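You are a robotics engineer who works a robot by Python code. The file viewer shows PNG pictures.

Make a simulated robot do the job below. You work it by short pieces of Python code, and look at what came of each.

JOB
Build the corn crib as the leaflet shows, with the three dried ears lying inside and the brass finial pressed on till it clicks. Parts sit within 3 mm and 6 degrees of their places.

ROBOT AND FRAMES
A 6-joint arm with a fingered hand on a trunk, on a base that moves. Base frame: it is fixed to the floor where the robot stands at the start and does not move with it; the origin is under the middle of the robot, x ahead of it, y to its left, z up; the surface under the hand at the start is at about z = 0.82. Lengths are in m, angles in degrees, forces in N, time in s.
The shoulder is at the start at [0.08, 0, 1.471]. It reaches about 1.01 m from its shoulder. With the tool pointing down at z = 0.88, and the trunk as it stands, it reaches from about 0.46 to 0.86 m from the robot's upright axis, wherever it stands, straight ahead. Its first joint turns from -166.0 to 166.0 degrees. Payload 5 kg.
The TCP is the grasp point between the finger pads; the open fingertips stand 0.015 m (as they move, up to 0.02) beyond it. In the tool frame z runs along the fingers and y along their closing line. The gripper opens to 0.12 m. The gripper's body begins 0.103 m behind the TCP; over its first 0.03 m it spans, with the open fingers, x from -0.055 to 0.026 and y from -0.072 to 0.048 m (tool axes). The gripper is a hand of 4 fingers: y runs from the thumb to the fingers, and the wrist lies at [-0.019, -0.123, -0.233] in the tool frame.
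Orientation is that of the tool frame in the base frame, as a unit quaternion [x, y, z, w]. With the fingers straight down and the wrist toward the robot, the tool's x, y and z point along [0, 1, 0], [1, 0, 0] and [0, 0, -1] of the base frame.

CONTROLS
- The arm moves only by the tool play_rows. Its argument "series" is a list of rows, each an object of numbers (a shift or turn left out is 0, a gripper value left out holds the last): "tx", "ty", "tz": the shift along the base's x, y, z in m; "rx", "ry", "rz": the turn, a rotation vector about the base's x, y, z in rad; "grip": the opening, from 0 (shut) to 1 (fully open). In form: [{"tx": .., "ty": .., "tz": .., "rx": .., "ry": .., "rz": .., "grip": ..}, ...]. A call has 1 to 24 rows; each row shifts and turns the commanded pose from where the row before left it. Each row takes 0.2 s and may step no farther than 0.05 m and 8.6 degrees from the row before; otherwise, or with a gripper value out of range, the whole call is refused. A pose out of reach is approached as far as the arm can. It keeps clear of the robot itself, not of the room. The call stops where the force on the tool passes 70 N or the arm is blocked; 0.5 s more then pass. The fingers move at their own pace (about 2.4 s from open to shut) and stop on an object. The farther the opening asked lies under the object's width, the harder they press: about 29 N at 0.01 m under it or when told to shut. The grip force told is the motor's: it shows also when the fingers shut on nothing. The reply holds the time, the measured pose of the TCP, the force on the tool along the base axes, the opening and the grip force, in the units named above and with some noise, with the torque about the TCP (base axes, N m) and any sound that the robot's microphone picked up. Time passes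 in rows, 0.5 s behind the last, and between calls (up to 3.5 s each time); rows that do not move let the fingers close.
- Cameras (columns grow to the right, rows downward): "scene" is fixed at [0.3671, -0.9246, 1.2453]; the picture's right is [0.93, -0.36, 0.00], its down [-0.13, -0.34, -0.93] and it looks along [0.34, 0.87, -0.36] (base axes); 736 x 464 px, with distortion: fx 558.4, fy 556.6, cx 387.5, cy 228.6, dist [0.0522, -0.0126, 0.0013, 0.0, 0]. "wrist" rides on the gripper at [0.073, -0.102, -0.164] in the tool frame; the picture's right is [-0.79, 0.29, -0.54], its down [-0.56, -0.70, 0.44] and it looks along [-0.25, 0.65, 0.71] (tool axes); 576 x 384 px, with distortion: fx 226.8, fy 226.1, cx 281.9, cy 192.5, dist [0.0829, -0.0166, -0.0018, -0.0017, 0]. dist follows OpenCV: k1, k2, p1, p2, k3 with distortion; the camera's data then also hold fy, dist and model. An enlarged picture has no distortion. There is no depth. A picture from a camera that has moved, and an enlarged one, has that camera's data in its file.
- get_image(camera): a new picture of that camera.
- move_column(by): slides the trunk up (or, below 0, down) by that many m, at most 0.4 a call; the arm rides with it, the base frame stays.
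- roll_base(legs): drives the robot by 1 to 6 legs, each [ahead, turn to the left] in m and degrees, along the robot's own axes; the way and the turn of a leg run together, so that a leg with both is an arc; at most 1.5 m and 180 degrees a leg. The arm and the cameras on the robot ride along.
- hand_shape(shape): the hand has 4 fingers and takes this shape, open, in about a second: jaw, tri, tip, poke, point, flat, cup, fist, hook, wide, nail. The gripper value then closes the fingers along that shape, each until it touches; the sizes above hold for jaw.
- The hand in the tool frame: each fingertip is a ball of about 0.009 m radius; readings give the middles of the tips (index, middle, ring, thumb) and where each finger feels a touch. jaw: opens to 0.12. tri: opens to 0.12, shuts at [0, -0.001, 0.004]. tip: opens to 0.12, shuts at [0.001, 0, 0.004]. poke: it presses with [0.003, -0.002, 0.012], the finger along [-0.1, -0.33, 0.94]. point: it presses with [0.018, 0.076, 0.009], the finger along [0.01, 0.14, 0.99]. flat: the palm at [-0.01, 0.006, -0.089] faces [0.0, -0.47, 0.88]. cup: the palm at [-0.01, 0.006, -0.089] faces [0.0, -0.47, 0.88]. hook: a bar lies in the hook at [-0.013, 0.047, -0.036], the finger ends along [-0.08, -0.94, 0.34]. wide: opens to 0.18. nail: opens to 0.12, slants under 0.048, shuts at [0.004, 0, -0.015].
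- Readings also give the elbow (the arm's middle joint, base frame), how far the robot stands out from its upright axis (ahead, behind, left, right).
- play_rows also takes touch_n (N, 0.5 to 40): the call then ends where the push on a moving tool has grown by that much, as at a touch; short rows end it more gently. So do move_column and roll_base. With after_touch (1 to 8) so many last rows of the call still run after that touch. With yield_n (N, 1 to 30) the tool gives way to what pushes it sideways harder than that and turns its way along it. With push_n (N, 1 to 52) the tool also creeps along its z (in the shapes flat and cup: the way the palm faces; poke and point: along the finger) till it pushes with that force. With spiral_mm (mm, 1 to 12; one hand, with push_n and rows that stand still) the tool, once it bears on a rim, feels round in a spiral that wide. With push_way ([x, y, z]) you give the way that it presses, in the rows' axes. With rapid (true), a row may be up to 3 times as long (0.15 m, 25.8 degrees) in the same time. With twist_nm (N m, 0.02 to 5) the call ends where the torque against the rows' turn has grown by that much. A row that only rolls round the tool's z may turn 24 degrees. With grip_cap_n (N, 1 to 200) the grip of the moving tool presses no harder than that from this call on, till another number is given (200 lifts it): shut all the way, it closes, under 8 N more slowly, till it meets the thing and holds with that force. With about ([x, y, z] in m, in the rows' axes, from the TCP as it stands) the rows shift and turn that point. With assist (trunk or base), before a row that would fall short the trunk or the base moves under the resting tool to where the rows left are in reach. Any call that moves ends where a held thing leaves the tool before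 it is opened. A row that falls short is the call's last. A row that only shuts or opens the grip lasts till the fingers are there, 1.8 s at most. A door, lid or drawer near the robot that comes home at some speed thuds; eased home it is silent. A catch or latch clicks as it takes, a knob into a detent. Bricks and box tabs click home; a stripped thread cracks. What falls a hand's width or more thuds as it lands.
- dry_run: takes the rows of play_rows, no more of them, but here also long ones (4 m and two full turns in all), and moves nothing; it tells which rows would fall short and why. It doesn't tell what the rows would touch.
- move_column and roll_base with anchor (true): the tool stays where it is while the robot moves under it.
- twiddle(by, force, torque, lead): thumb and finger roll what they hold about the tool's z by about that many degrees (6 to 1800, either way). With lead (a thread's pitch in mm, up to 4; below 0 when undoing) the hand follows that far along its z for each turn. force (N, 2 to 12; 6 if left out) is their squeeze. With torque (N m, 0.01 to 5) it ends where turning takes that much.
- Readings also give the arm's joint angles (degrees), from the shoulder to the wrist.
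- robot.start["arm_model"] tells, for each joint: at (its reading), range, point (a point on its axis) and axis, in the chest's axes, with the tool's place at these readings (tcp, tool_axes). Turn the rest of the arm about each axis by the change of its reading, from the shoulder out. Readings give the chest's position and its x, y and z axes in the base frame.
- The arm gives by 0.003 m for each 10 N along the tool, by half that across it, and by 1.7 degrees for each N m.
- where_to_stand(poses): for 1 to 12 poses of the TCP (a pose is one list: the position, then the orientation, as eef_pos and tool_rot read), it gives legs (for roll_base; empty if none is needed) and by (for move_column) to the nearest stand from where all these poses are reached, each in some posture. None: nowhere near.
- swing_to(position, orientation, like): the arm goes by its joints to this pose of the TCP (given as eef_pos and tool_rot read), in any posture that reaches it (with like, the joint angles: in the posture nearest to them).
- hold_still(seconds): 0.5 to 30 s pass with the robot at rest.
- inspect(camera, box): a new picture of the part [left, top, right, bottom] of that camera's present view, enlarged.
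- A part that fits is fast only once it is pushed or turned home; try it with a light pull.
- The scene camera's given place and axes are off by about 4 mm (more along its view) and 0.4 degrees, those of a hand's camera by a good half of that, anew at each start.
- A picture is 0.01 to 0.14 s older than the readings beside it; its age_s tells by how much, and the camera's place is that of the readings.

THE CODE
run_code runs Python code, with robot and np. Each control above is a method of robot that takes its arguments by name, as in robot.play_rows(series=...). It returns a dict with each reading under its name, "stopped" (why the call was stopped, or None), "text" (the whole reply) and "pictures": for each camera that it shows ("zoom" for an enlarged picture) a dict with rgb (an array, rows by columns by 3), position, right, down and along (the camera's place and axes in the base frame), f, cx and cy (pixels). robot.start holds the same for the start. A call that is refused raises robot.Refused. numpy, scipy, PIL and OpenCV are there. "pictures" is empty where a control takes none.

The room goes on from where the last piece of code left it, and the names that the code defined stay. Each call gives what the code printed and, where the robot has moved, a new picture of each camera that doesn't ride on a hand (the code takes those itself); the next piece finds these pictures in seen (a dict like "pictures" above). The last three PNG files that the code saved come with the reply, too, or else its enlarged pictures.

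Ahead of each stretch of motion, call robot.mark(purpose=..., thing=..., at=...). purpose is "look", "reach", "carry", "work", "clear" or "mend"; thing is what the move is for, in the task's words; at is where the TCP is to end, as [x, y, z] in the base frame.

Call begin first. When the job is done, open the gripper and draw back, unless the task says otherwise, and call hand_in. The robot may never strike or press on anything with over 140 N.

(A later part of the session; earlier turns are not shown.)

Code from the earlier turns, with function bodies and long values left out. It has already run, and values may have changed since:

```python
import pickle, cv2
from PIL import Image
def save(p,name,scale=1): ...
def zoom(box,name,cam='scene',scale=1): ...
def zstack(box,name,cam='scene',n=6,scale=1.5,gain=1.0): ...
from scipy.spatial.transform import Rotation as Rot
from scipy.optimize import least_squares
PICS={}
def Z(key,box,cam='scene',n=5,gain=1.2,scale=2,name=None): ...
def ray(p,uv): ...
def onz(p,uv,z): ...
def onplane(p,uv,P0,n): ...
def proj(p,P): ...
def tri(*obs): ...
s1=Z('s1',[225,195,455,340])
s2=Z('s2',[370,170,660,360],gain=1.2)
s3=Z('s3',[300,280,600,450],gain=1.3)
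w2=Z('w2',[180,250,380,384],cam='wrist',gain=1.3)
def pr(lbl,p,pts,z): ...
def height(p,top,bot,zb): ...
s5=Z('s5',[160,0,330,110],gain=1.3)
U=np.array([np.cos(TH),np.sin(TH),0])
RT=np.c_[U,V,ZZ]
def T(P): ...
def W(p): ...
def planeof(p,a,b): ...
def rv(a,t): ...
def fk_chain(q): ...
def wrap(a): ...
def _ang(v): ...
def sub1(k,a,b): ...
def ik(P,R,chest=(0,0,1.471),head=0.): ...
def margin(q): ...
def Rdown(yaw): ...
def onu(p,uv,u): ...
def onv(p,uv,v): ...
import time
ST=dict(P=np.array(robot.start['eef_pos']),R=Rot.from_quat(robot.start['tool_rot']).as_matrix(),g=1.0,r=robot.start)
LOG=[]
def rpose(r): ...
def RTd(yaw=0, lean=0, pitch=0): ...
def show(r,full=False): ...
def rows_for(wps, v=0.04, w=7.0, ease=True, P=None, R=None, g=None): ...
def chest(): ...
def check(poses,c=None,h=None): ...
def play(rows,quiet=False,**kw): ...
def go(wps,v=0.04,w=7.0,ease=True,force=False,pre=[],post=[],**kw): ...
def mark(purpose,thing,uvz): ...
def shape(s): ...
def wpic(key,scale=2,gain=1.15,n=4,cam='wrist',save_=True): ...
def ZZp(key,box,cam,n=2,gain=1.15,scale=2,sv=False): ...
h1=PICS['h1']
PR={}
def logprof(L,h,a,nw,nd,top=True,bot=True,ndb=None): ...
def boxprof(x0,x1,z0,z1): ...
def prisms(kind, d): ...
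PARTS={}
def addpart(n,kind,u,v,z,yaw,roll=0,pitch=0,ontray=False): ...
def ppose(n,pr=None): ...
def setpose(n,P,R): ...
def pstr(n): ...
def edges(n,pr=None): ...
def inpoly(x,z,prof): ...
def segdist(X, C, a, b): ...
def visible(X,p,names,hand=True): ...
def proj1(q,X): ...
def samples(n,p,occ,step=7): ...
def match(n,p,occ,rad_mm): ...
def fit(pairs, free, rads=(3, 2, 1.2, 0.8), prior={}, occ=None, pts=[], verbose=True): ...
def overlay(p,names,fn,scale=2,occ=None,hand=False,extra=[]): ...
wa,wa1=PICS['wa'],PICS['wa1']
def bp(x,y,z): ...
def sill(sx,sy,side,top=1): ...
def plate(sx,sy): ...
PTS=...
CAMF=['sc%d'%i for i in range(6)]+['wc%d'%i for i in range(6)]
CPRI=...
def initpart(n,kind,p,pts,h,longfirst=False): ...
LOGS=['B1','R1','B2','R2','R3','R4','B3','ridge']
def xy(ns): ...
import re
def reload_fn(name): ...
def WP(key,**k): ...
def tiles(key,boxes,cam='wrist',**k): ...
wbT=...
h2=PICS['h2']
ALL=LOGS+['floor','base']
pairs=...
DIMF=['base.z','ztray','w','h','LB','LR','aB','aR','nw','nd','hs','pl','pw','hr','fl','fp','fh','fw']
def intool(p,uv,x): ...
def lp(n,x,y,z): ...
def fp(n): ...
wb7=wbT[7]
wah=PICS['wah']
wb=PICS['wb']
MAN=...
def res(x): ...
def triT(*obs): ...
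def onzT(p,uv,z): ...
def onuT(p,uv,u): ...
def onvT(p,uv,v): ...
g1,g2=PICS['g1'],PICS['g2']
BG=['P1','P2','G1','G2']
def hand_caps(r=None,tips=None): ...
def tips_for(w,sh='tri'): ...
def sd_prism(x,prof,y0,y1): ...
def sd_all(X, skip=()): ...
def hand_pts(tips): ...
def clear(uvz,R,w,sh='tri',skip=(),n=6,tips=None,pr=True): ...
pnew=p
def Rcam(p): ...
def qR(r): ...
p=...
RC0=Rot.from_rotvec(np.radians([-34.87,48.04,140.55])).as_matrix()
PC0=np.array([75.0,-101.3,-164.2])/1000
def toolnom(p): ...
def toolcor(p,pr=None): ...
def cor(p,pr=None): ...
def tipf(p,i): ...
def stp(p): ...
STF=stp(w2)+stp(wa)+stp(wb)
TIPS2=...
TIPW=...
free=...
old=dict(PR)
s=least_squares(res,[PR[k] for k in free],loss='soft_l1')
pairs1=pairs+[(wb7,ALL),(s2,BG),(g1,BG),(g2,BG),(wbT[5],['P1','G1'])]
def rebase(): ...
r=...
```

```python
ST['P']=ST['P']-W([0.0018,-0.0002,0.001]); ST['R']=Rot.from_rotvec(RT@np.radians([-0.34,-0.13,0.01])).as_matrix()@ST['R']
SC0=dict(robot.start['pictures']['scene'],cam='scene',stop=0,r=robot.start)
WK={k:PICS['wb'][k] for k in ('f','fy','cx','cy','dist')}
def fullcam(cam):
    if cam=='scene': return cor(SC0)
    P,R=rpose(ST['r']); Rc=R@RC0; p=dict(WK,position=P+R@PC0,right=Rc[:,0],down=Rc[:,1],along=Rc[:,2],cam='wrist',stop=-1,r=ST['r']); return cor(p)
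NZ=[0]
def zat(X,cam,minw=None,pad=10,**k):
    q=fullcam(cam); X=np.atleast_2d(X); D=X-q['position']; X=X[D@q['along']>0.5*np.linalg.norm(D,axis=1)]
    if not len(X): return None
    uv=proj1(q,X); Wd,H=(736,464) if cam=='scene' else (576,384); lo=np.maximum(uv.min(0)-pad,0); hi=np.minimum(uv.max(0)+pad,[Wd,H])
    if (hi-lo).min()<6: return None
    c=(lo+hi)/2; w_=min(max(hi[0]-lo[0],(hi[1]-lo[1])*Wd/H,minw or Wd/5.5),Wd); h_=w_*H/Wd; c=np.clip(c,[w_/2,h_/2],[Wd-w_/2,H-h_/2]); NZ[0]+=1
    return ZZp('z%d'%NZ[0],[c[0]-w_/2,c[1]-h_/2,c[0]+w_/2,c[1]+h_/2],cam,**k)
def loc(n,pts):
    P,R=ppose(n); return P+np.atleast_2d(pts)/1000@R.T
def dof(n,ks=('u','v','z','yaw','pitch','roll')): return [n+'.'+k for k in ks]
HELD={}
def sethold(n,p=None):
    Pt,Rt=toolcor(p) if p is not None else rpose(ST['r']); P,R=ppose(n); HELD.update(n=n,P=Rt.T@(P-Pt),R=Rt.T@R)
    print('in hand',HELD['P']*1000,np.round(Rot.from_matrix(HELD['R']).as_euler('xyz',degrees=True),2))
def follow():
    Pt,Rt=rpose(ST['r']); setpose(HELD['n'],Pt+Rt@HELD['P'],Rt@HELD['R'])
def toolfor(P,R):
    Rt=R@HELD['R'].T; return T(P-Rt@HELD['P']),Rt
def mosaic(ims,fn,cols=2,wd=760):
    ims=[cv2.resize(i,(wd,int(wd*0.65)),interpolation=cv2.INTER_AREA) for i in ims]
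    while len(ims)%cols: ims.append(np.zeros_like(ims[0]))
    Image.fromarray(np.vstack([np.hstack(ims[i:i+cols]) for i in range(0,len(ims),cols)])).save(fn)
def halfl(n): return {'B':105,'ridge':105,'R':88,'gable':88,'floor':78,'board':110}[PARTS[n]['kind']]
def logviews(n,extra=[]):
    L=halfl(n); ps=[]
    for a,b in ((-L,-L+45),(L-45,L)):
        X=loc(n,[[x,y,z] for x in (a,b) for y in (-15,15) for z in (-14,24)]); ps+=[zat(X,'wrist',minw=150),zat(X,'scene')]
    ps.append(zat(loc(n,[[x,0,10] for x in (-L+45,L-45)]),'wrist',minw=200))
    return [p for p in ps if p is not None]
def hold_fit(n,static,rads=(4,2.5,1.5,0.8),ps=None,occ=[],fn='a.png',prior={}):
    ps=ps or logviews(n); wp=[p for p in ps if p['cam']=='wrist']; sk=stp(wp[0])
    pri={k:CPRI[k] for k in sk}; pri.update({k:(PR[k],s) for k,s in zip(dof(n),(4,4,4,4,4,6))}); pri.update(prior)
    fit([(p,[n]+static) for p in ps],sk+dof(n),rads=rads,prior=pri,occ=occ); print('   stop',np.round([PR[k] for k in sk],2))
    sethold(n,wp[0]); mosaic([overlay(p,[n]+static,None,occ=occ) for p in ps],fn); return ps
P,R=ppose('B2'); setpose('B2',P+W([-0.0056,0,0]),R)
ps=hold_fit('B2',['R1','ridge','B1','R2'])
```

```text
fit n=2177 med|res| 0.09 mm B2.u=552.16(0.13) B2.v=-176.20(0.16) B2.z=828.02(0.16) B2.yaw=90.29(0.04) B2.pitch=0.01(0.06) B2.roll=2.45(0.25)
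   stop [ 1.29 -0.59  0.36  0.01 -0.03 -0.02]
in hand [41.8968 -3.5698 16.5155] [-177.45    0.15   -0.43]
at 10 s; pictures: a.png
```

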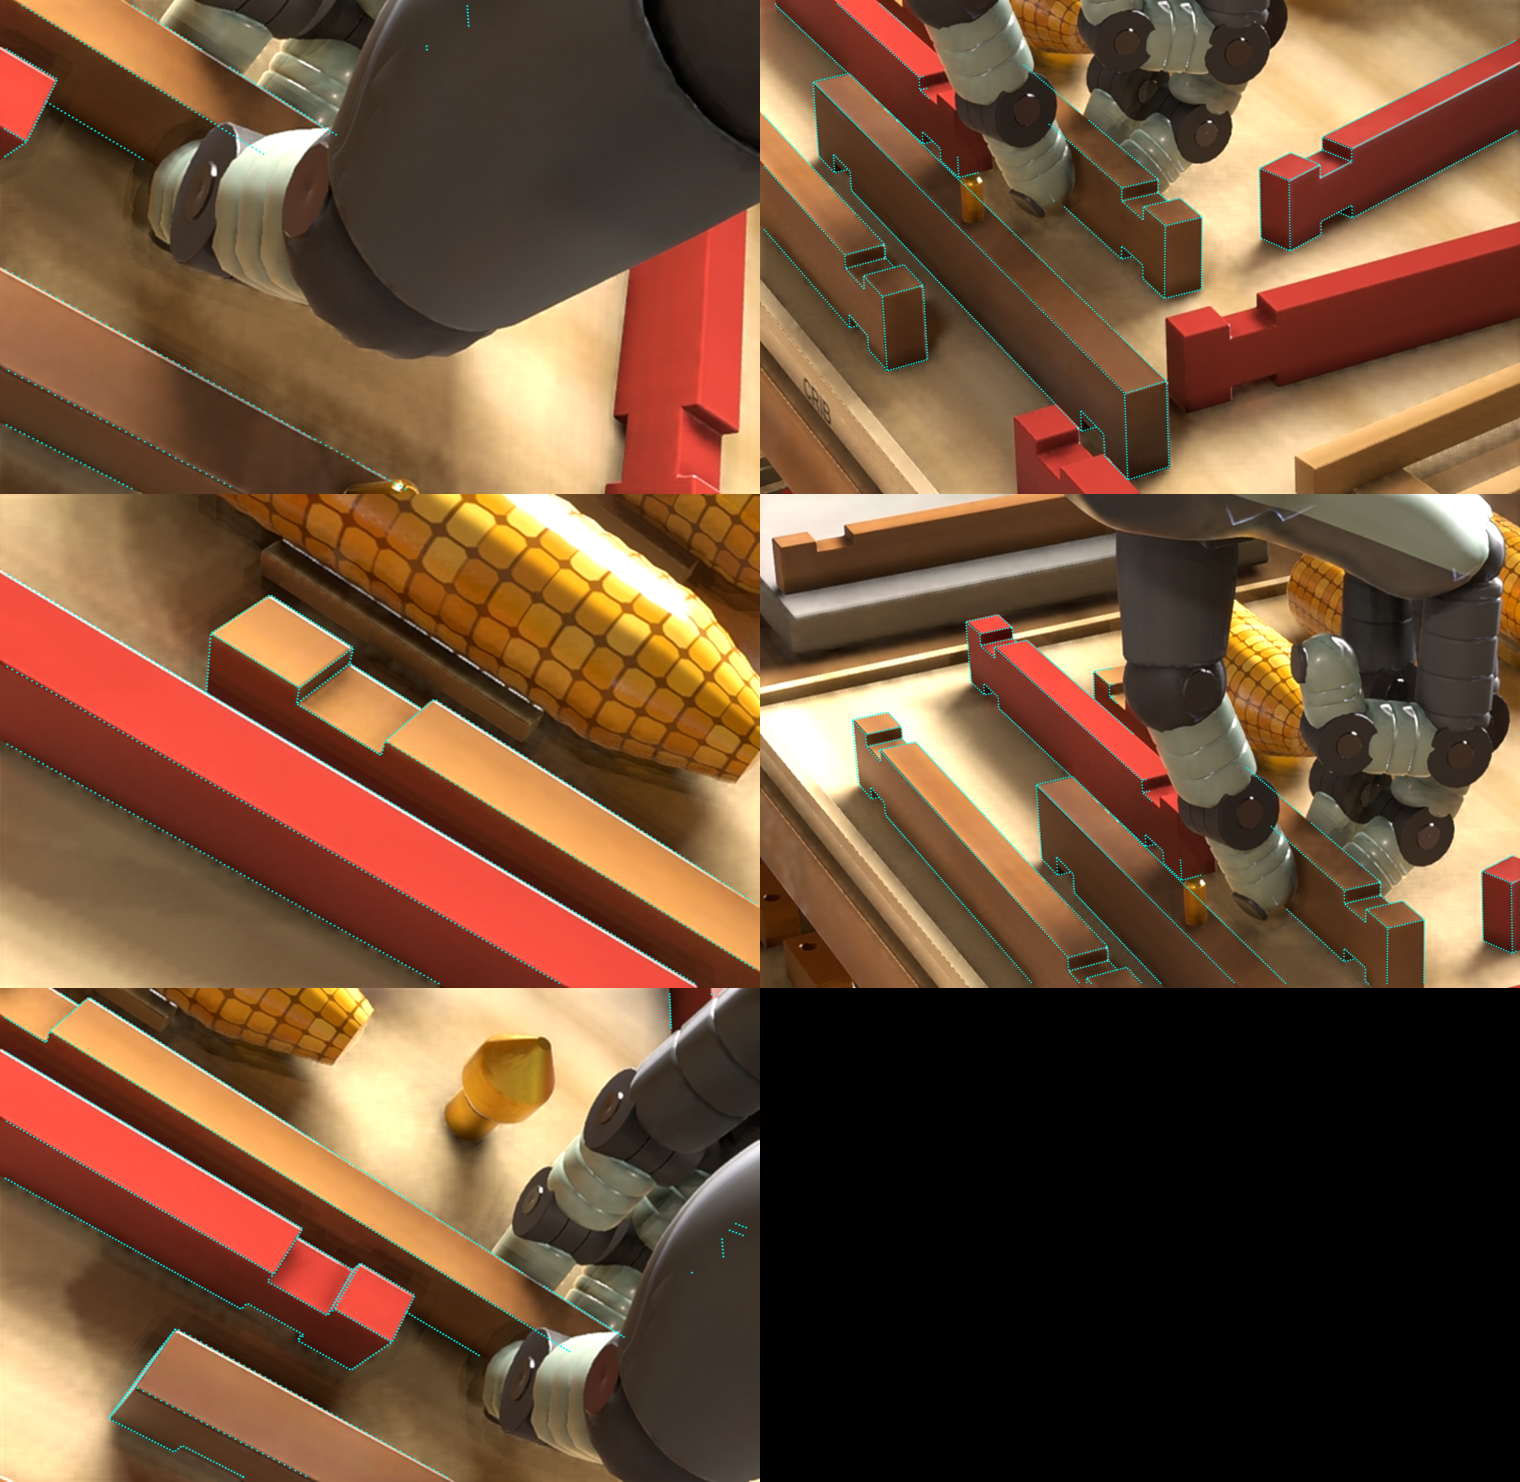

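```python
def stp(p): 
    ks=['st%d_%d'%(p['stop'],i) for i in range(6)]
    for k,s in zip(ks,[.8,.8,.8,.08,.08,.08]): CPRI[k]=(0,s); PR.setdefault(k,0.)
    return ks
KEEP=[(p,['B2','R1','ridge','B1','R2']) for p in ps]
def seat(k,side,dz=0,flip=False):
    P,R=ppose('base'); z=PR['hs']-2*PR['nd']+k*(PR['h']-2*PR['nd'])+dz
    if k%2==0: return P+R@np.array([side*PR['aR'],0,z])/1000,R@rv([0,0,1],np.pi/2+np.pi*flip)
    return P+R@np.array([0,side*PR['aB'],z])/1000,R@rv([0,0,1],np.pi*flip)
def here(): return T(ST['P'])
tp,tR=toolfor(*seat(0,1,14)); print(tp)
mark('carry','first brown log',toolfor(*seat(0,1))[0])
h=here()
r=go([(h+[0,0,0.035],None),(h+[0.003,0.02,0.062],None),(tp+[-0.008,-0.05,0.032],tR),(tp+[0,0,0.012],tR),(tp,tR)],v=0.035)
follow(); ps=hold_fit('B2',['base'])
```

```text
[0.6481 0.1237 0.8781]
t 13.6 uvz [0.6501 0.1262 0.879 ] err [1.9 2.5 0.9] [ 0.11 -0.05  0.11] F [-0.2  0.2 -0.6] M [-0.01  0.02  0.02] w 0.0033 gf 18.0 
    touch: [[0.011, 0.0028, 0.005], [-0.0124, 0.0024, 0.0037], -, [-0.0005, -0.0092, 0.0037]]
fit n=1798 med|res| 0.08 mm B2.u=647.71(0.10) B2.v=166.89(0.10) B2.z=861.14(0.11) B2.yaw=90.01(0.04) B2.pitch=0.76(0.05) B2.roll=0.36(0.21)
   stop [ 0.54 -1.08 -0.12  0.01 -0.01  0.02]
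in hand [41.6149 -4.9305 17.5526] [-177.04   -0.72   -1.76]
at 14 s; pictures: scene, a.png
```

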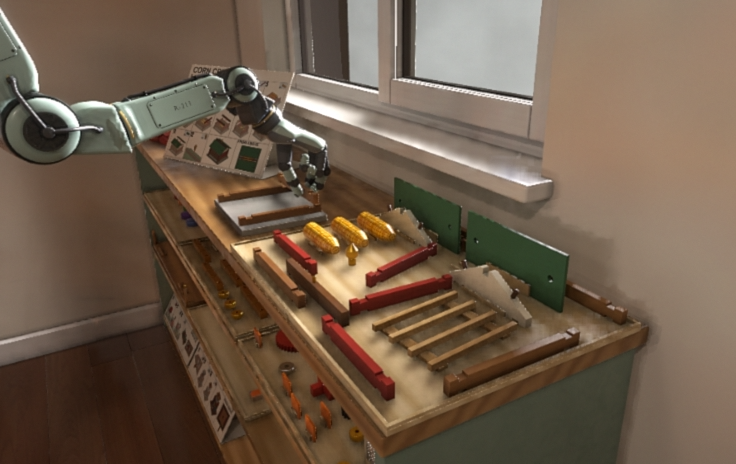

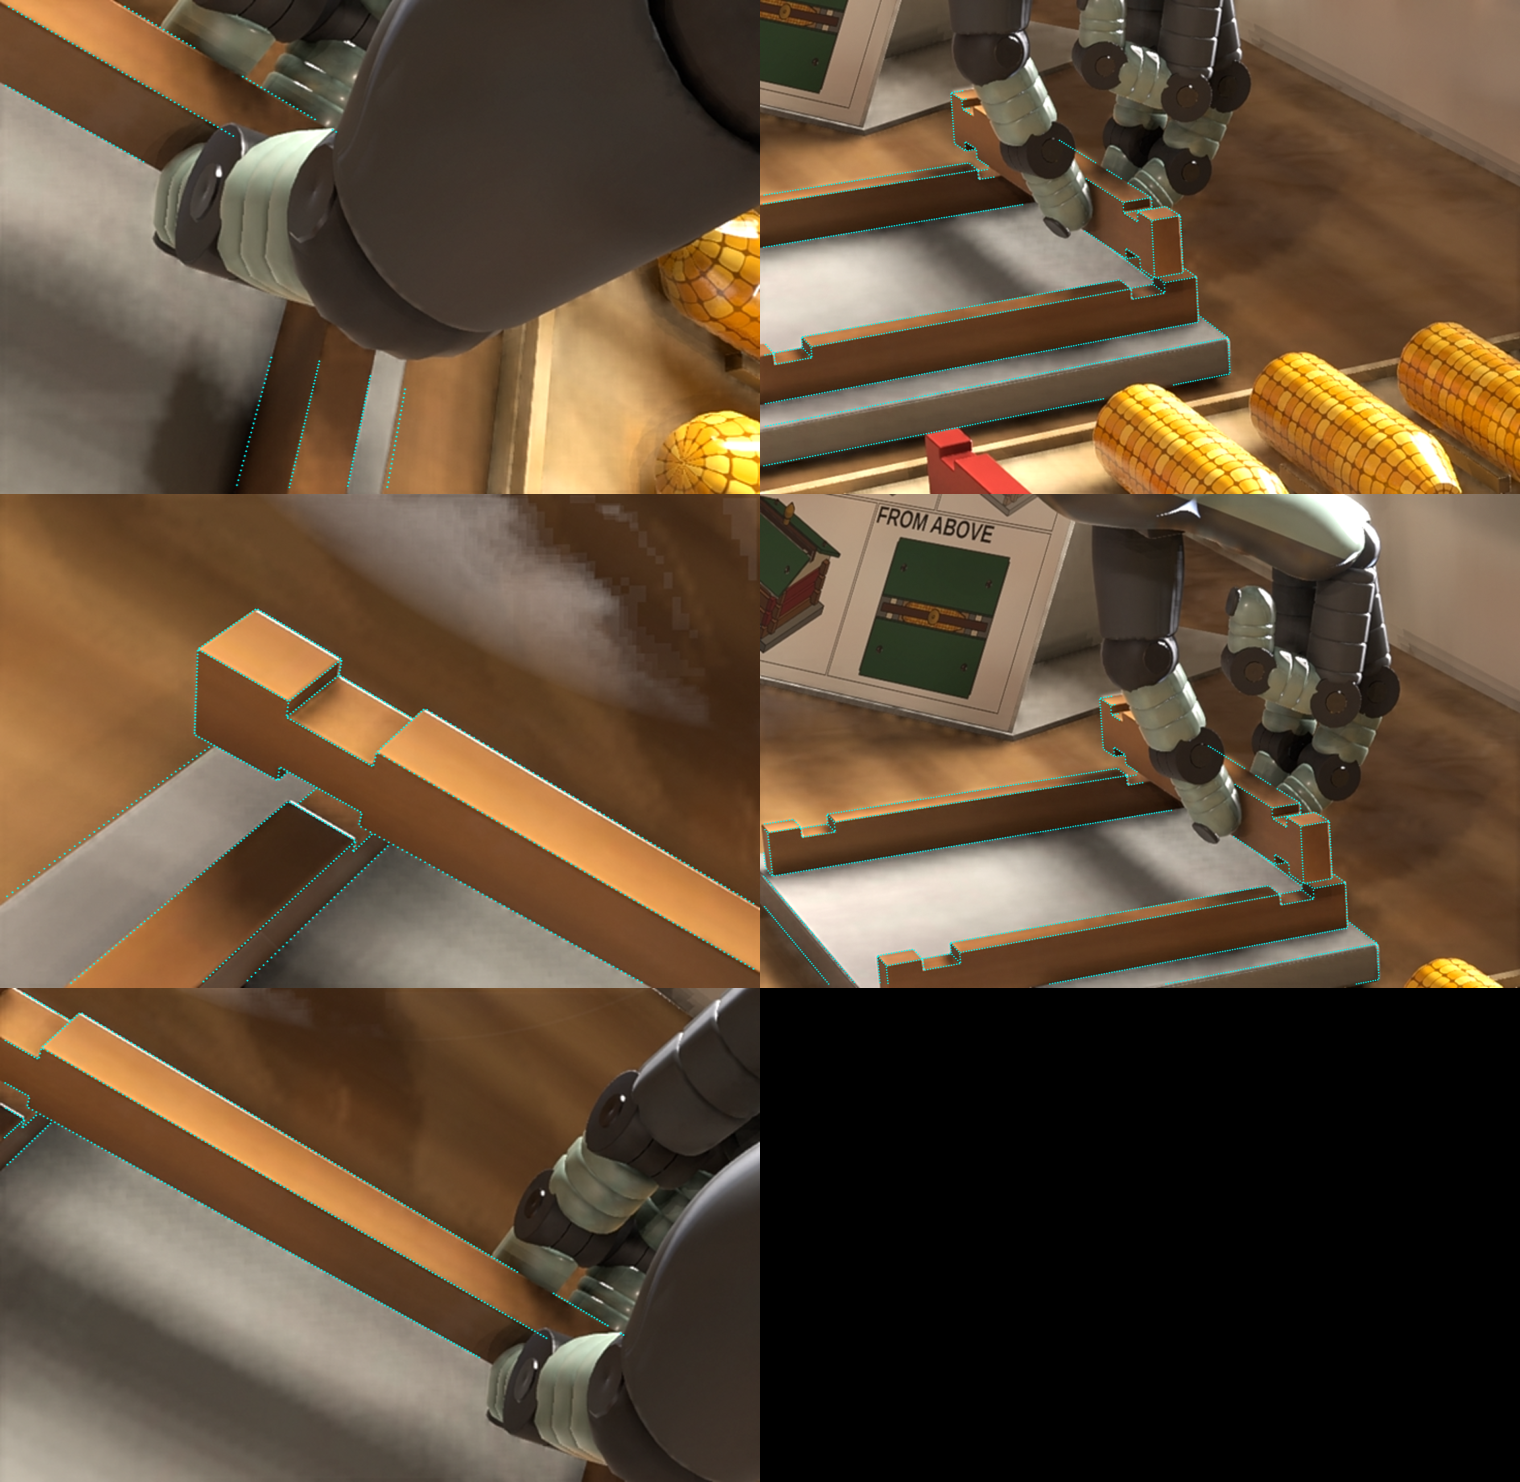

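```python
ex=[zat(loc('base',[[x,y,z] for x in (-90,-40) for y in (60,112) for z in (0,18)]),'wrist'),zat(loc('base',[[x,y,z] for x in (-90,20) for y in (-60,-112) for z in (0,18)]),'wrist'),zat(loc('base',[[x,y,z] for x in (-60,60) for y in (60,112) for z in (0,18)]),'wrist')]
ex=[p for p in ex if p]
KEEP0=[(p,[n for n in ns if n!='B2']) for p,ns in KEEP if p['cam']=='wrist']
PARTS['B2o']=dict(kind='B',ontray=True)
for k,x in zip(('u','v','z','yaw','pitch','roll'),(557.3,-175.87,0,89.72,0,0)): PR['B2o.'+k]=x
pairs1=[(p,['B2o' if n=='B2' else n for n in ns]) for p,ns in pairs1]
cur=[(p,['B2','base']) for p in ps+ex]
STF=stp(w2)+stp(wa)+stp(wb)+stp(KEEP0[0][0])+stp(ps[0])
ALLo=['B2o' if n=='B2' else n for n in ALL]
t0=time.time()
fit(pairs1+KEEP0+cur,CAMF+STF+xy(ALLo+BG)+DIMF+dof('B2')+[n+'.'+k for n in ('fin','bc') for k in 'uvz'],rads=(1.2,0.8),prior=CPRI,pts=TIPS2+TIPW+MAN[8:14]); print(time.time()-t0)
print(np.array([PR[k] for k in STF]).reshape(-1,6))
def offs(n,P,R):
    Pc,Rc=ppose(n); print('off seat mm',np.round(T(Pc-P)*1000,2),'deg',np.round(np.degrees(T(Rot.from_matrix(Rc@R.T).as_rotvec())),2))
offs('B2',*seat(0,1)); mosaic([overlay(p,['B2','base'],None) for p in ex],'a.png')
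```

```text
fit n=11397 med|res| 0.12 mm sc0=-3.79(1.11) sc1=4.69(0.56) sc2=-0.79(0.94) sc3=-0.14(0.02) sc4=0.24(0.05) sc5=0.30(0.03) wc0=0.14(0.45) wc1=3.96(0.45) wc2=0.75(0.66) wc3=0.16(0.06) wc4=0.32(0.05) wc5=-0.03(0.06) B1.u=472.11(0.52) B1.v=-171.86(0.58) B1.yaw=89.89(0.06) R1.u=532.77(0.49) R1.v=-95.13(0.56) R1.yaw=90.55(0.06) B2o.u=557.27(0.51) B2o.v=-175.72(0.57) B2o.yaw=89.65(0.07) R2.u=672.27(0.55) R2.v=-242.32(0.59) R2.yaw=17.67(0.10) R3.u=612.45(0.58) R3.v=-333.96(0.61) R3.yaw=-1.84(0.09) R4.u=475.99(0.65) R4.v=-437.15(0.67) R4.yaw=89.66(0.09) B3.u=638.98(0.73) B3.v=-551.09(0.68) B3.yaw=-0.23(0.10) ridge.u=502.99(0.54) ridge.v=-252.55(0.59) ridge.yaw=89.99(0.06) floor.u=610.43(0.65) floor.v=-442.77(0.64) floor.yaw=6.85(0.08) base.u=578.96(0.49) base.v=167.38(0.55) base.yaw=-1.47(0.06) P1.u=791.50(0.54) P1.v=-130.76(0.63) P1.yaw=89.63(0.07) P2.u=790.78(0.66) P2.v=-374.76(0.70) P2.yaw=89.69(0.10) G1.u=758.09(0.52) G1.v=-109.53(0.59) G1.yaw=89.78(0.11) G2.u=720.74(0.64) G2.v=-402.30(0.63) G2.yaw=89.79(0.09) base.z=837.73(0.50) ztray=827.82(0.50) w=11.59(0.03) h=21.53(0.05) LB=209.82(0.20) LR=175.67(0.14) aB=85.05(0.07) aR=68.04(0.06) nw=13.37(0.05) nd=3.98(0.04) hs=17.57(0.06) pl=181.86(0.16) pw=223.61(0.22) hr=23.79(0.13) fl=155.40(0.24) fp=37.98(0.06) fh=15.61(0.08) fw=8.02(0.13) B2.u=648.13(0.50) B2.v=166.85(0.56) B2.z=861.08(0.51) B2.yaw=89.94(0.07) B2.pitch=0.75(0.06) B2.roll=0.26(0.21) fin.u=606.06(0.57) fin.v=-179.18(0.65) fin.z=867.81(0.58) bc.u=789.16(0.88) bc.v=-241.30(0.79) bc.z=919.24(0.68)
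41.41898989677429
[[ 0.5736 -0.2416  0.0283  0.0148  0.0124  0.1008]
 [ 0.3899  0.6023  0.3342 -0.0174  0.0145  0.0118]
 [-0.9829  0.7779 -0.1748  0.0001  0.1332 -0.0623]
 [ 0.9102 -0.2017  0.2943 -0.0007 -0.0604 -0.016 ]
 [ 0.4361 -0.8873  0.0665  0.0291  0.0261  0.0242]]
off seat mm [ 1.16  1.21 13.75] deg [-0.74  0.27  1.41]
at 14 s; pictures: a.png
```

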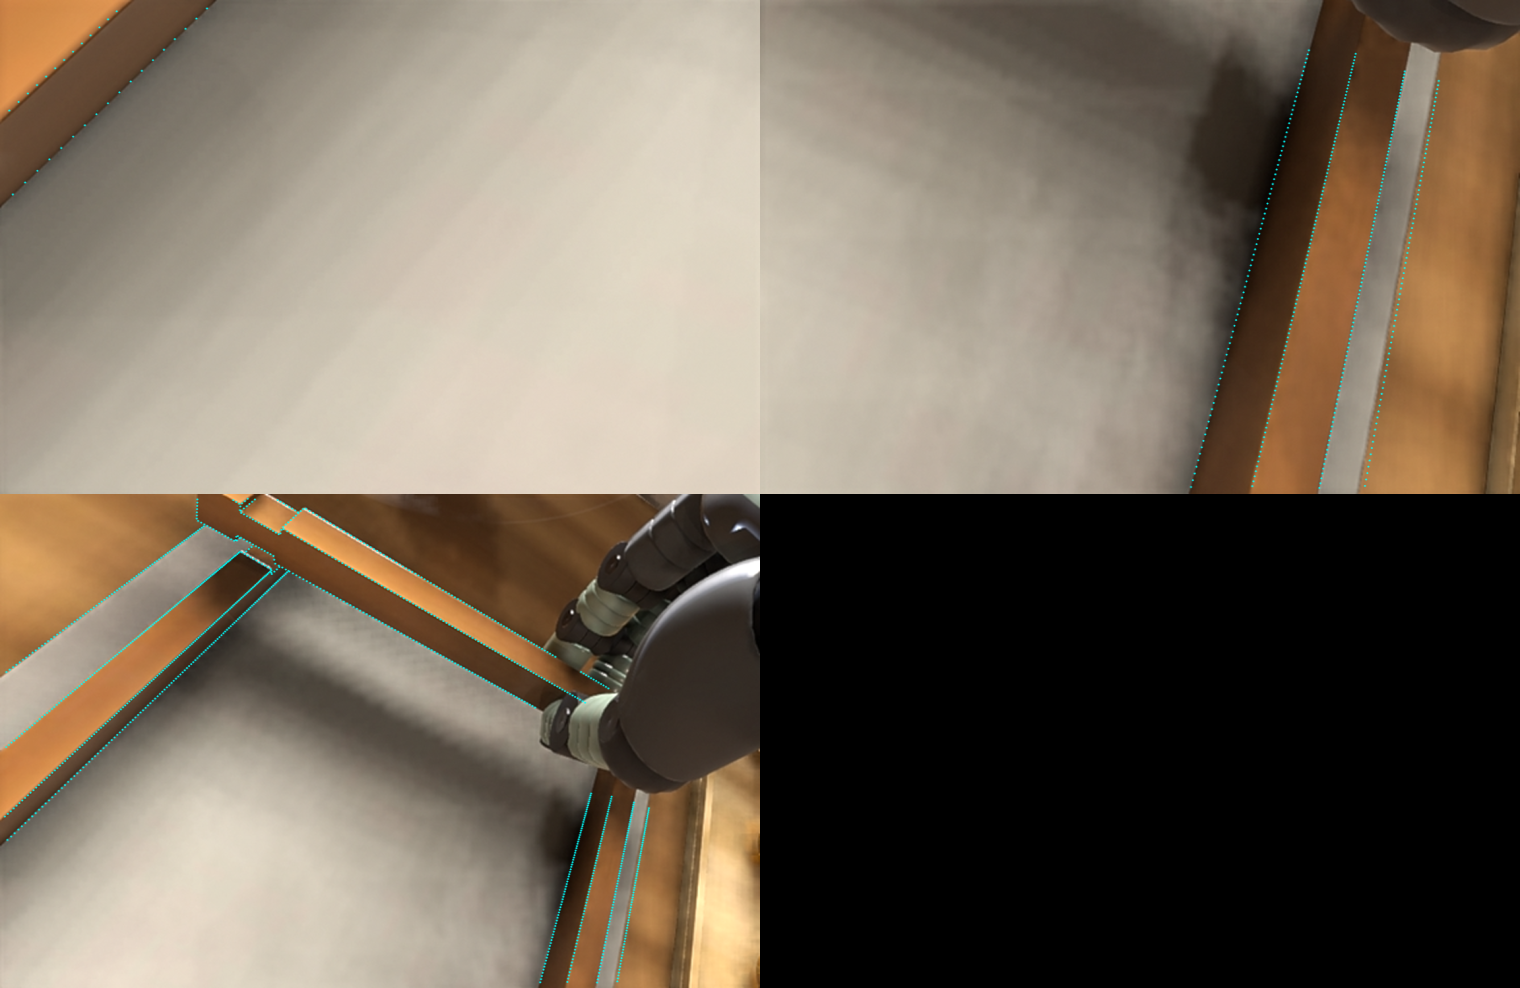

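```python
def aim(n,P,R):
    # commanded tool pose that takes the held part from where it was last seen to P,R
    Pc,Rc=ppose(n); dR=R@Rc.T; return T(P+dR@(ST['P']-Pc)),dR@ST['R']
def step_to(n,P,R,**k):
    tp,tR=aim(n,P,R); r=go([(tp,tR)],**k); setpose(n,P,R); return r
r=step_to('B2',*seat(0,1,9.5),v=0.004)
ps=hold_fit('B2',['base'],rads=(2.5,1.5,0.8)); offs('B2',*seat(0,1))
```

```text
t 14.6 uvz [0.6458 0.122  0.8737] err [-0.  -0.3  0.4] [ 0.1  -0.1   0.16] F [ 0.7  0.5 -1. ] M [0.01 0.02 0.  ] w 0.0033 gf 17.8 
    touch: [[0.0111, 0.003, 0.0046], [-0.0118, 0.0028, 0.0043], -, [-0.0002, -0.0086, 0.0039]]
fit n=1776 med|res| 0.07 mm B2.u=646.18(0.11) B2.v=164.29(0.11) B2.z=856.44(0.14) B2.yaw=88.56(0.05) B2.pitch=0.07(0.07) B2.roll=-0.15(0.21)
   stop [ 1.7   0.59  0.16  0.04 -0.01 -0.02]
in hand [41.3425 -4.4491 17.7916] [-177.18   -0.78   -1.65]
off seat mm [-0.79 -1.34  9.1 ] deg [-0.07 -0.15  0.03]
at 15 s; pictures: scene, a.png
```

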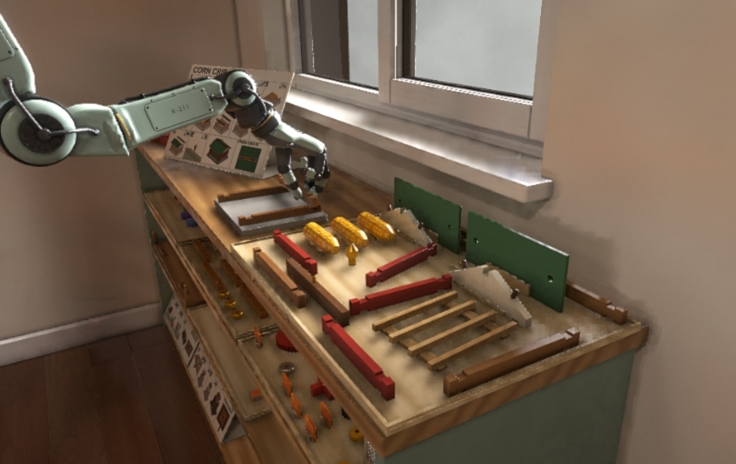

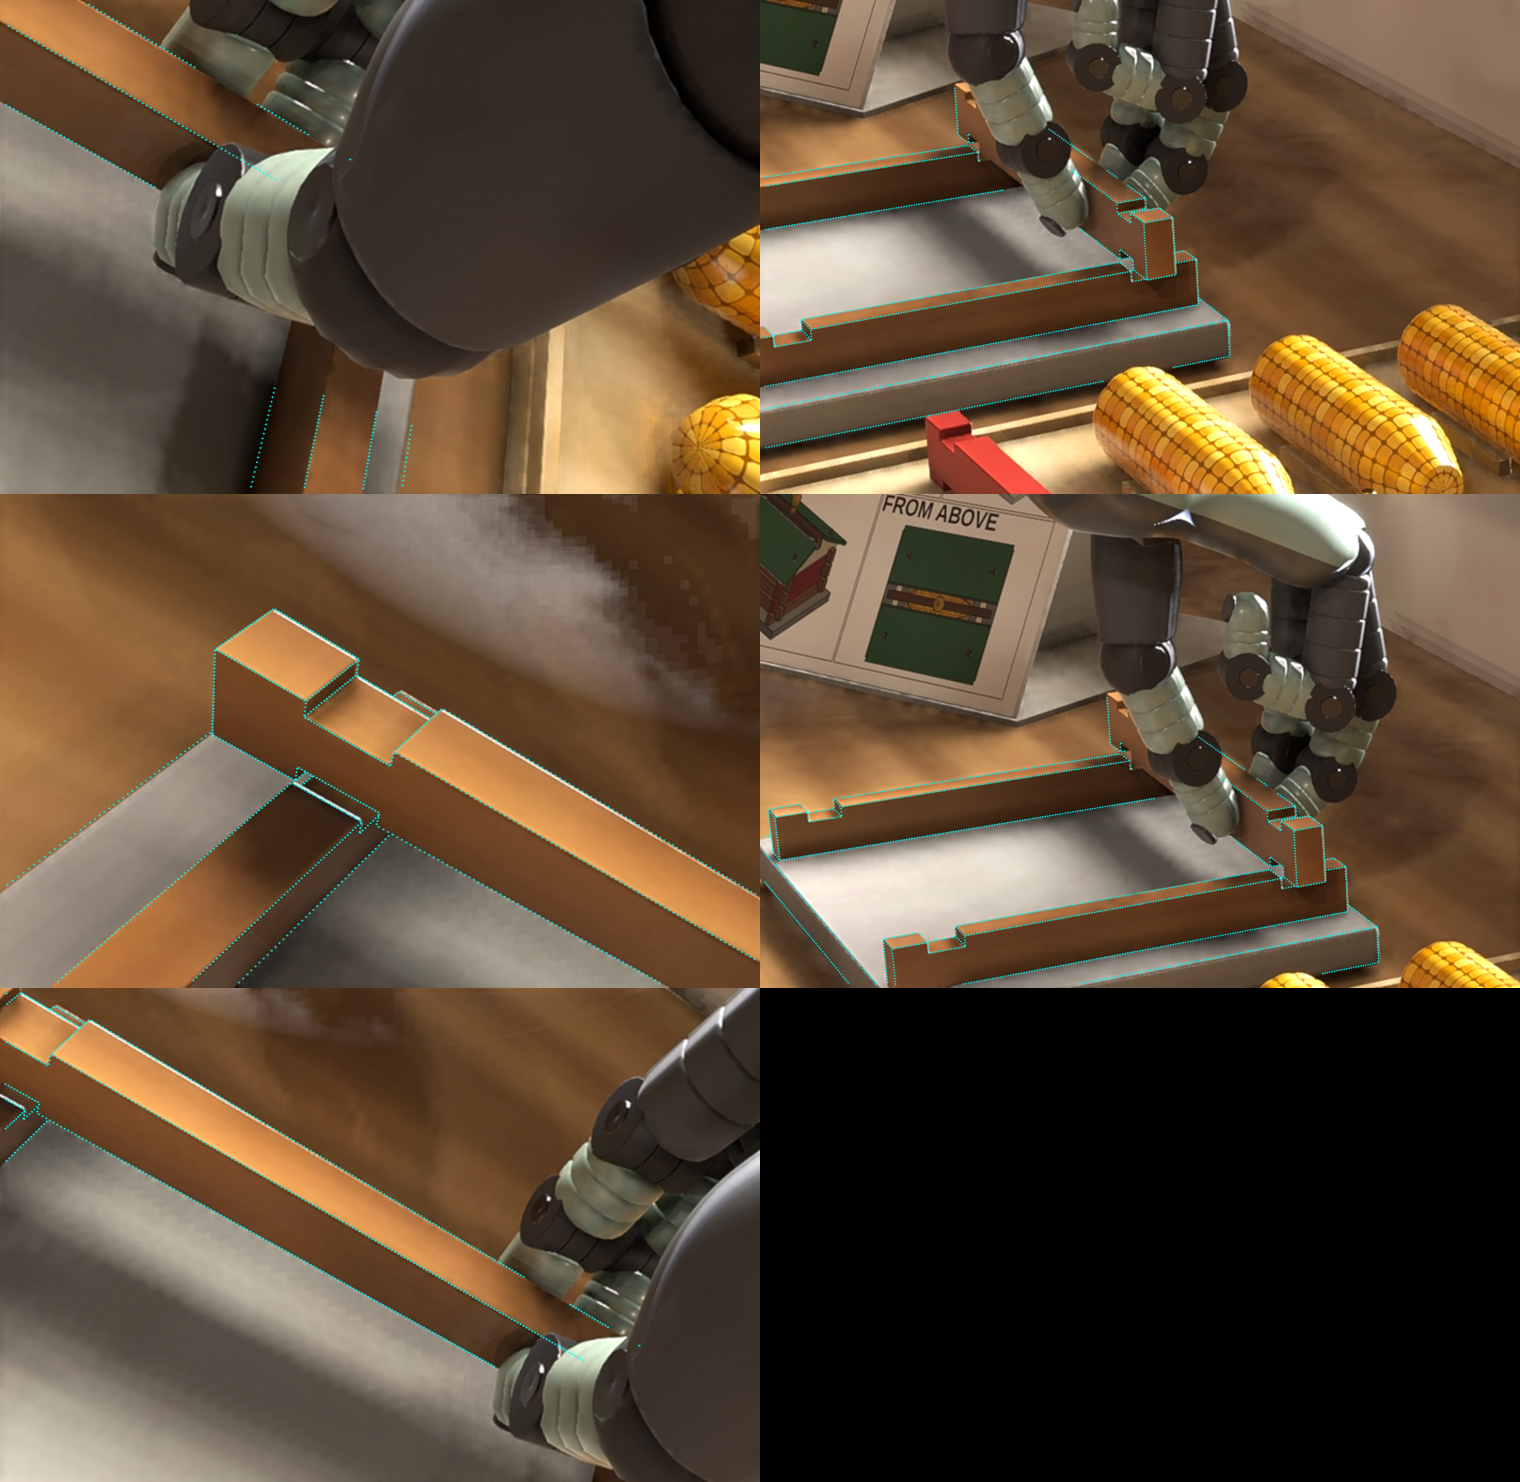

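```python
def lower(n,k,side,dz0,dz1=-1.5,touch=4,flip=False,seatf=None):
    sf=seatf or (lambda dz:seat(k,side,dz,flip))
    a=aim(n,*sf(dz0)); b=aim(n,*sf(dz1))
    r1,_=rows_for([a],v=0.004,ease=False); r2,_=rows_for([b],v=0.0025,ease=False,P=W(a[0]),R=a[1])
    r=play(r1+r2,touch_n=touch); follow(); return r
r=lower('B2',0,1,8.5); print(r['text'].split('\n')[:6])
ps=hold_fit('B2',['base'],rads=(2.5,1.5,0.8)); offs('B2',*seat(0,1))
```

```text
t 16.4 uvz [0.646  0.1241 0.8656] err [-0.6  0.4  3. ] [ 0.03 -0.25  0.26] F [ 0.4 -1.4  0.7] M [0.05 0.   0.  ] w 0.004 gf 17.9 STOP:stopped in row 5: the force on the tool changed by as much as was asked; the commanded pose now lies on the row's line, as far along as the tool got
    touch: [[0.0108, 0.0029, 0.0048], [-0.0123, 0.0025, 0.0041], -, [0.0001, -0.0097, 0.0038]]
['t: 16.4', 'eef_pos: [0.6167, 0.229, 0.8656]', 'tool_rot: [0.666, 0.746, 0.023, 0.012]', 'contact_force: [0.6, -1.3, 0.7]', 'wrist_torque: [0.05, 0.01, 0.0]', 'gripper_width: 0.004']
fit n=1796 med|res| 0.07 mm B2.u=647.35(0.18) B2.v=166.21(0.14) B2.z=849.82(0.24) B2.yaw=88.16(0.08) B2.pitch=-1.26(0.11) B2.roll=0.51(0.23)
   stop [ 2.31 -0.05  0.55 -0.02  0.    0.08]
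in hand [41.8401 -4.0318 16.7342] [-176.61    0.52   -1.11]
off seat mm [0.37 0.57 2.48] deg [ 1.27  0.47 -0.37]
at 16 s; pictures: scene, a.png
```

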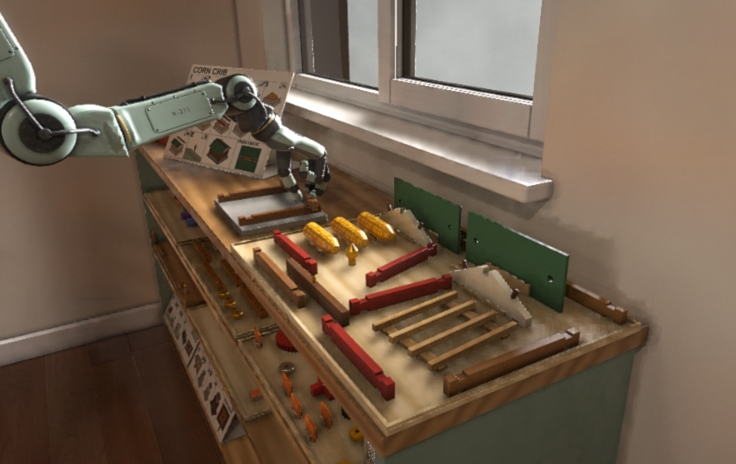

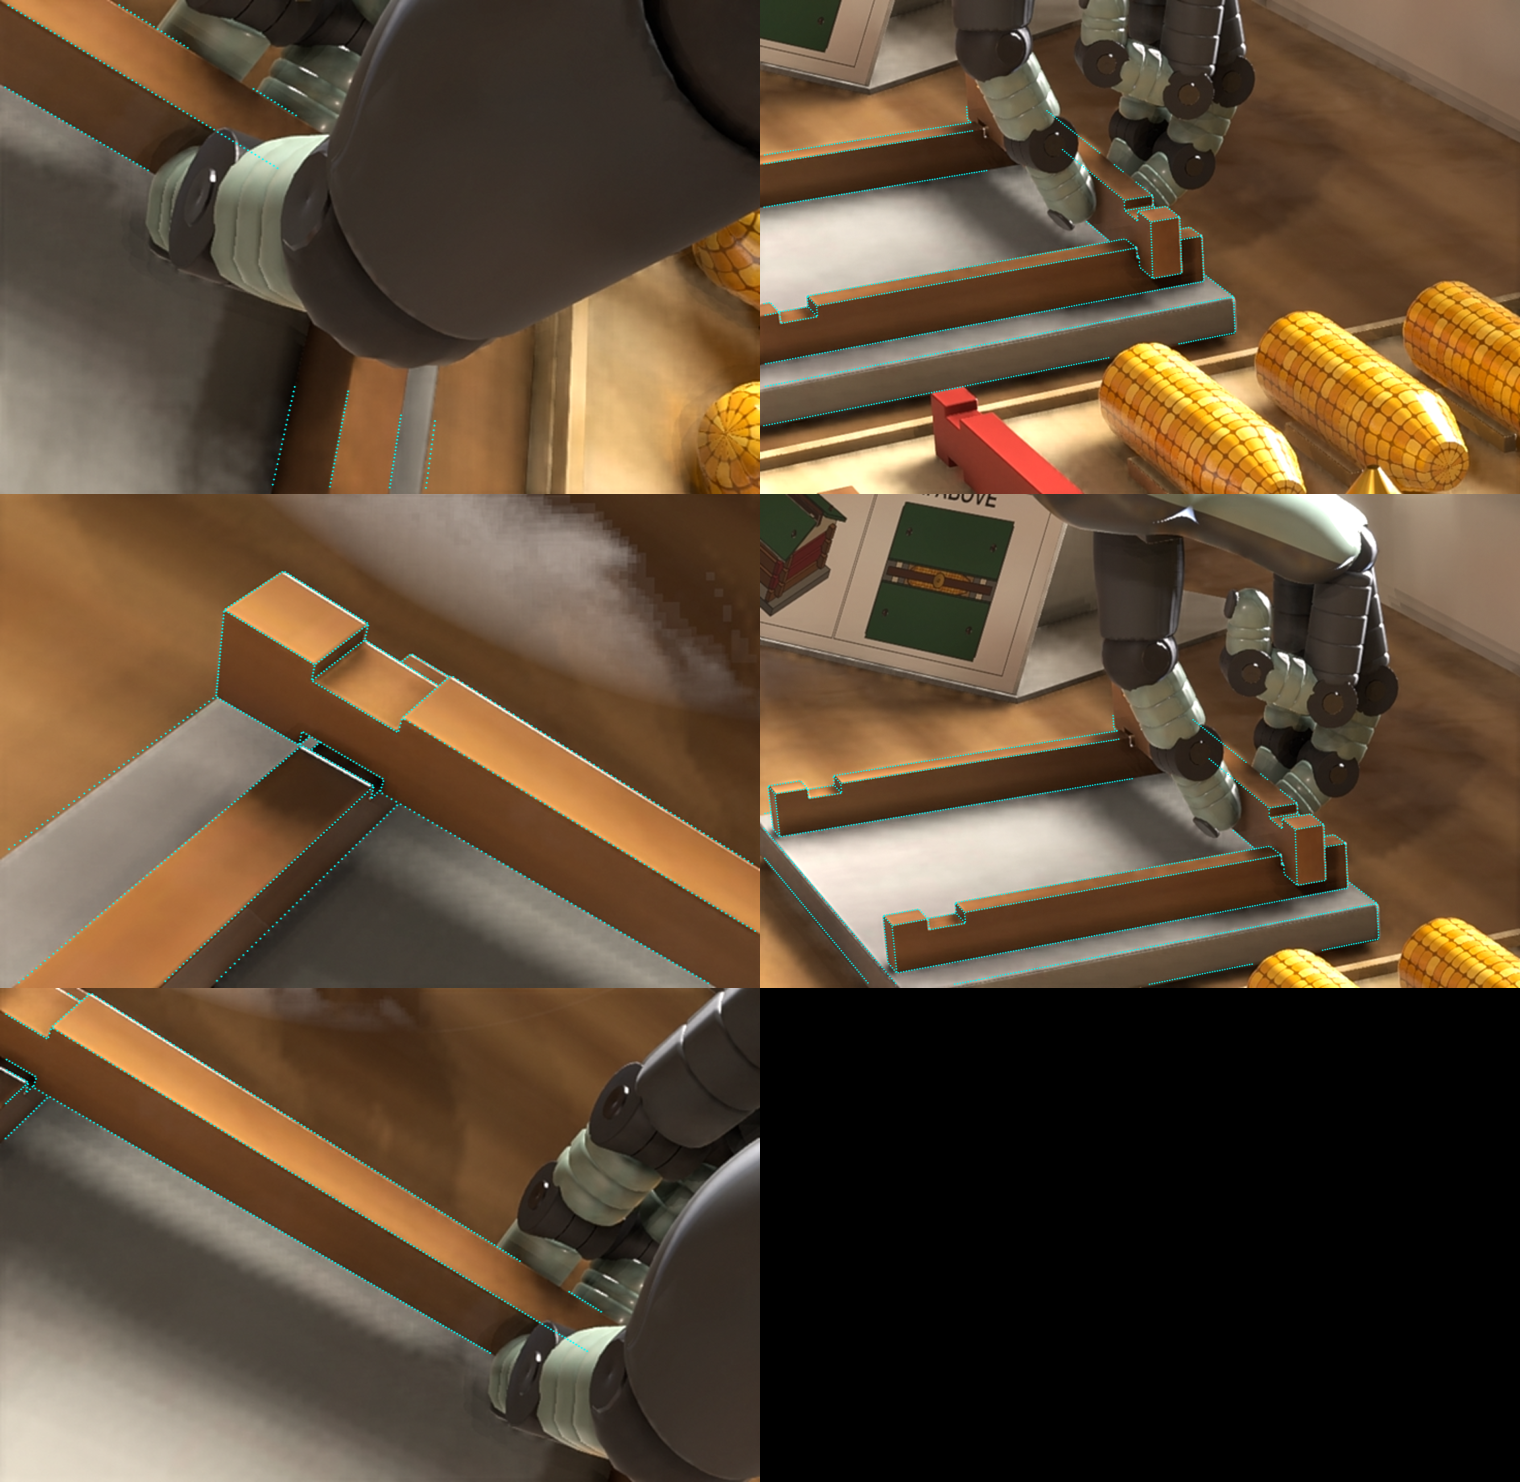

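```python
ST['P']=ST['P']+W([0.0006,-0.0004,0]); ST['R']=Rot.from_rotvec(RT@np.radians([-0.03,0.25,-0.26])).as_matrix()@ST['R']
def play(rows,quiet=False,**kw):
    r=robot.play_rows(series=rows,**kw); ST['r']=r; LOG.append(r); line=[]
    for row in rows:
        t=np.array([row.get(k,0) for k in ('tx','ty','tz')]); w_=np.array([row.get(k,0) for k in ('rx','ry','rz')])
        line.append([(ST['P']+t*s,Rot.from_rotvec(w_*s).as_matrix()@ST['R'],row.get('grip',ST['g'])) for s in np.linspace(0,1,21)])
        ST['P'],ST['R'],ST['g']=line[-1][-1]
    if r['stopped']:
        P,R=rpose(r); m=re.search(r'row (\d+)',r['stopped'])
        if "row's line" in r['stopped'] and m:
            k=int(m.group(1))-1; c=sum(line[max(0,k-2):k+1],[]); ST['P'],ST['R'],_=min(c,key=lambda x:np.linalg.norm(x[0]-P)+0.05*Rot.from_matrix(x[1]@R.T).magnitude()); ST['g']=line[k][-1][2]
        else: ST['P'],ST['R']=P,R
    if not quiet: show(r)
    if any(k in kw for k in ('push_n','yield_n')): ST['P'],ST['R']=rpose(r)
    return r
Pc,Rc=ppose('B2'); P,R=seat(0,1)
Rt=rv([0,0,1],np.radians(0.55))@rv(U,np.radians(-1.0))@Rc
a=aim('B2',Pc+W([-0.0006,-0.0004,0]),rv([0,0,1],np.radians(0.55))@Rc); b=aim('B2',Pc+W([-0.0006,-0.0004,-0.0025]),Rt)
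r1,_=rows_for([a],v=0.004,ease=False); r2,_=rows_for([b],v=0.0013,ease=False,P=W(a[0]),R=a[1])
r=play(r1+[{}]+r2,touch_n=5); follow()
ps=hold_fit('B2',['base'],rads=(2.5,1.5,0.8)); offs('B2',*seat(0,1))
```

```text
t 17.7 uvz [0.6464 0.1242 0.8654] err [-0.1  0.7  1.6] [ 0.13 -0.23  0.1 ] F [-0.7 -0.9  4.8] M [ 0.03  0.   -0.02] w 0.0039 gf 18.1 
    touch: [[0.0119, 0.0023, 0.0049], [-0.0119, 0.0034, 0.0047], -, [-0.0006, -0.0084, 0.0036]]
fit n=1789 med|res| 0.07 mm B2.u=647.59(0.17) B2.v=166.27(0.14) B2.z=849.71(0.23) B2.yaw=88.26(0.07) B2.pitch=-1.24(0.11) B2.roll=0.63(0.23)
   stop [ 2.32 -0.08  0.59 -0.02  0.    0.06]
in hand [42.0903 -3.742  16.0044] [-176.52    1.43   -0.7 ]
off seat mm [0.62 0.64 2.37] deg [ 1.26  0.6  -0.26]
at 18 s; pictures: scene, a.png
```

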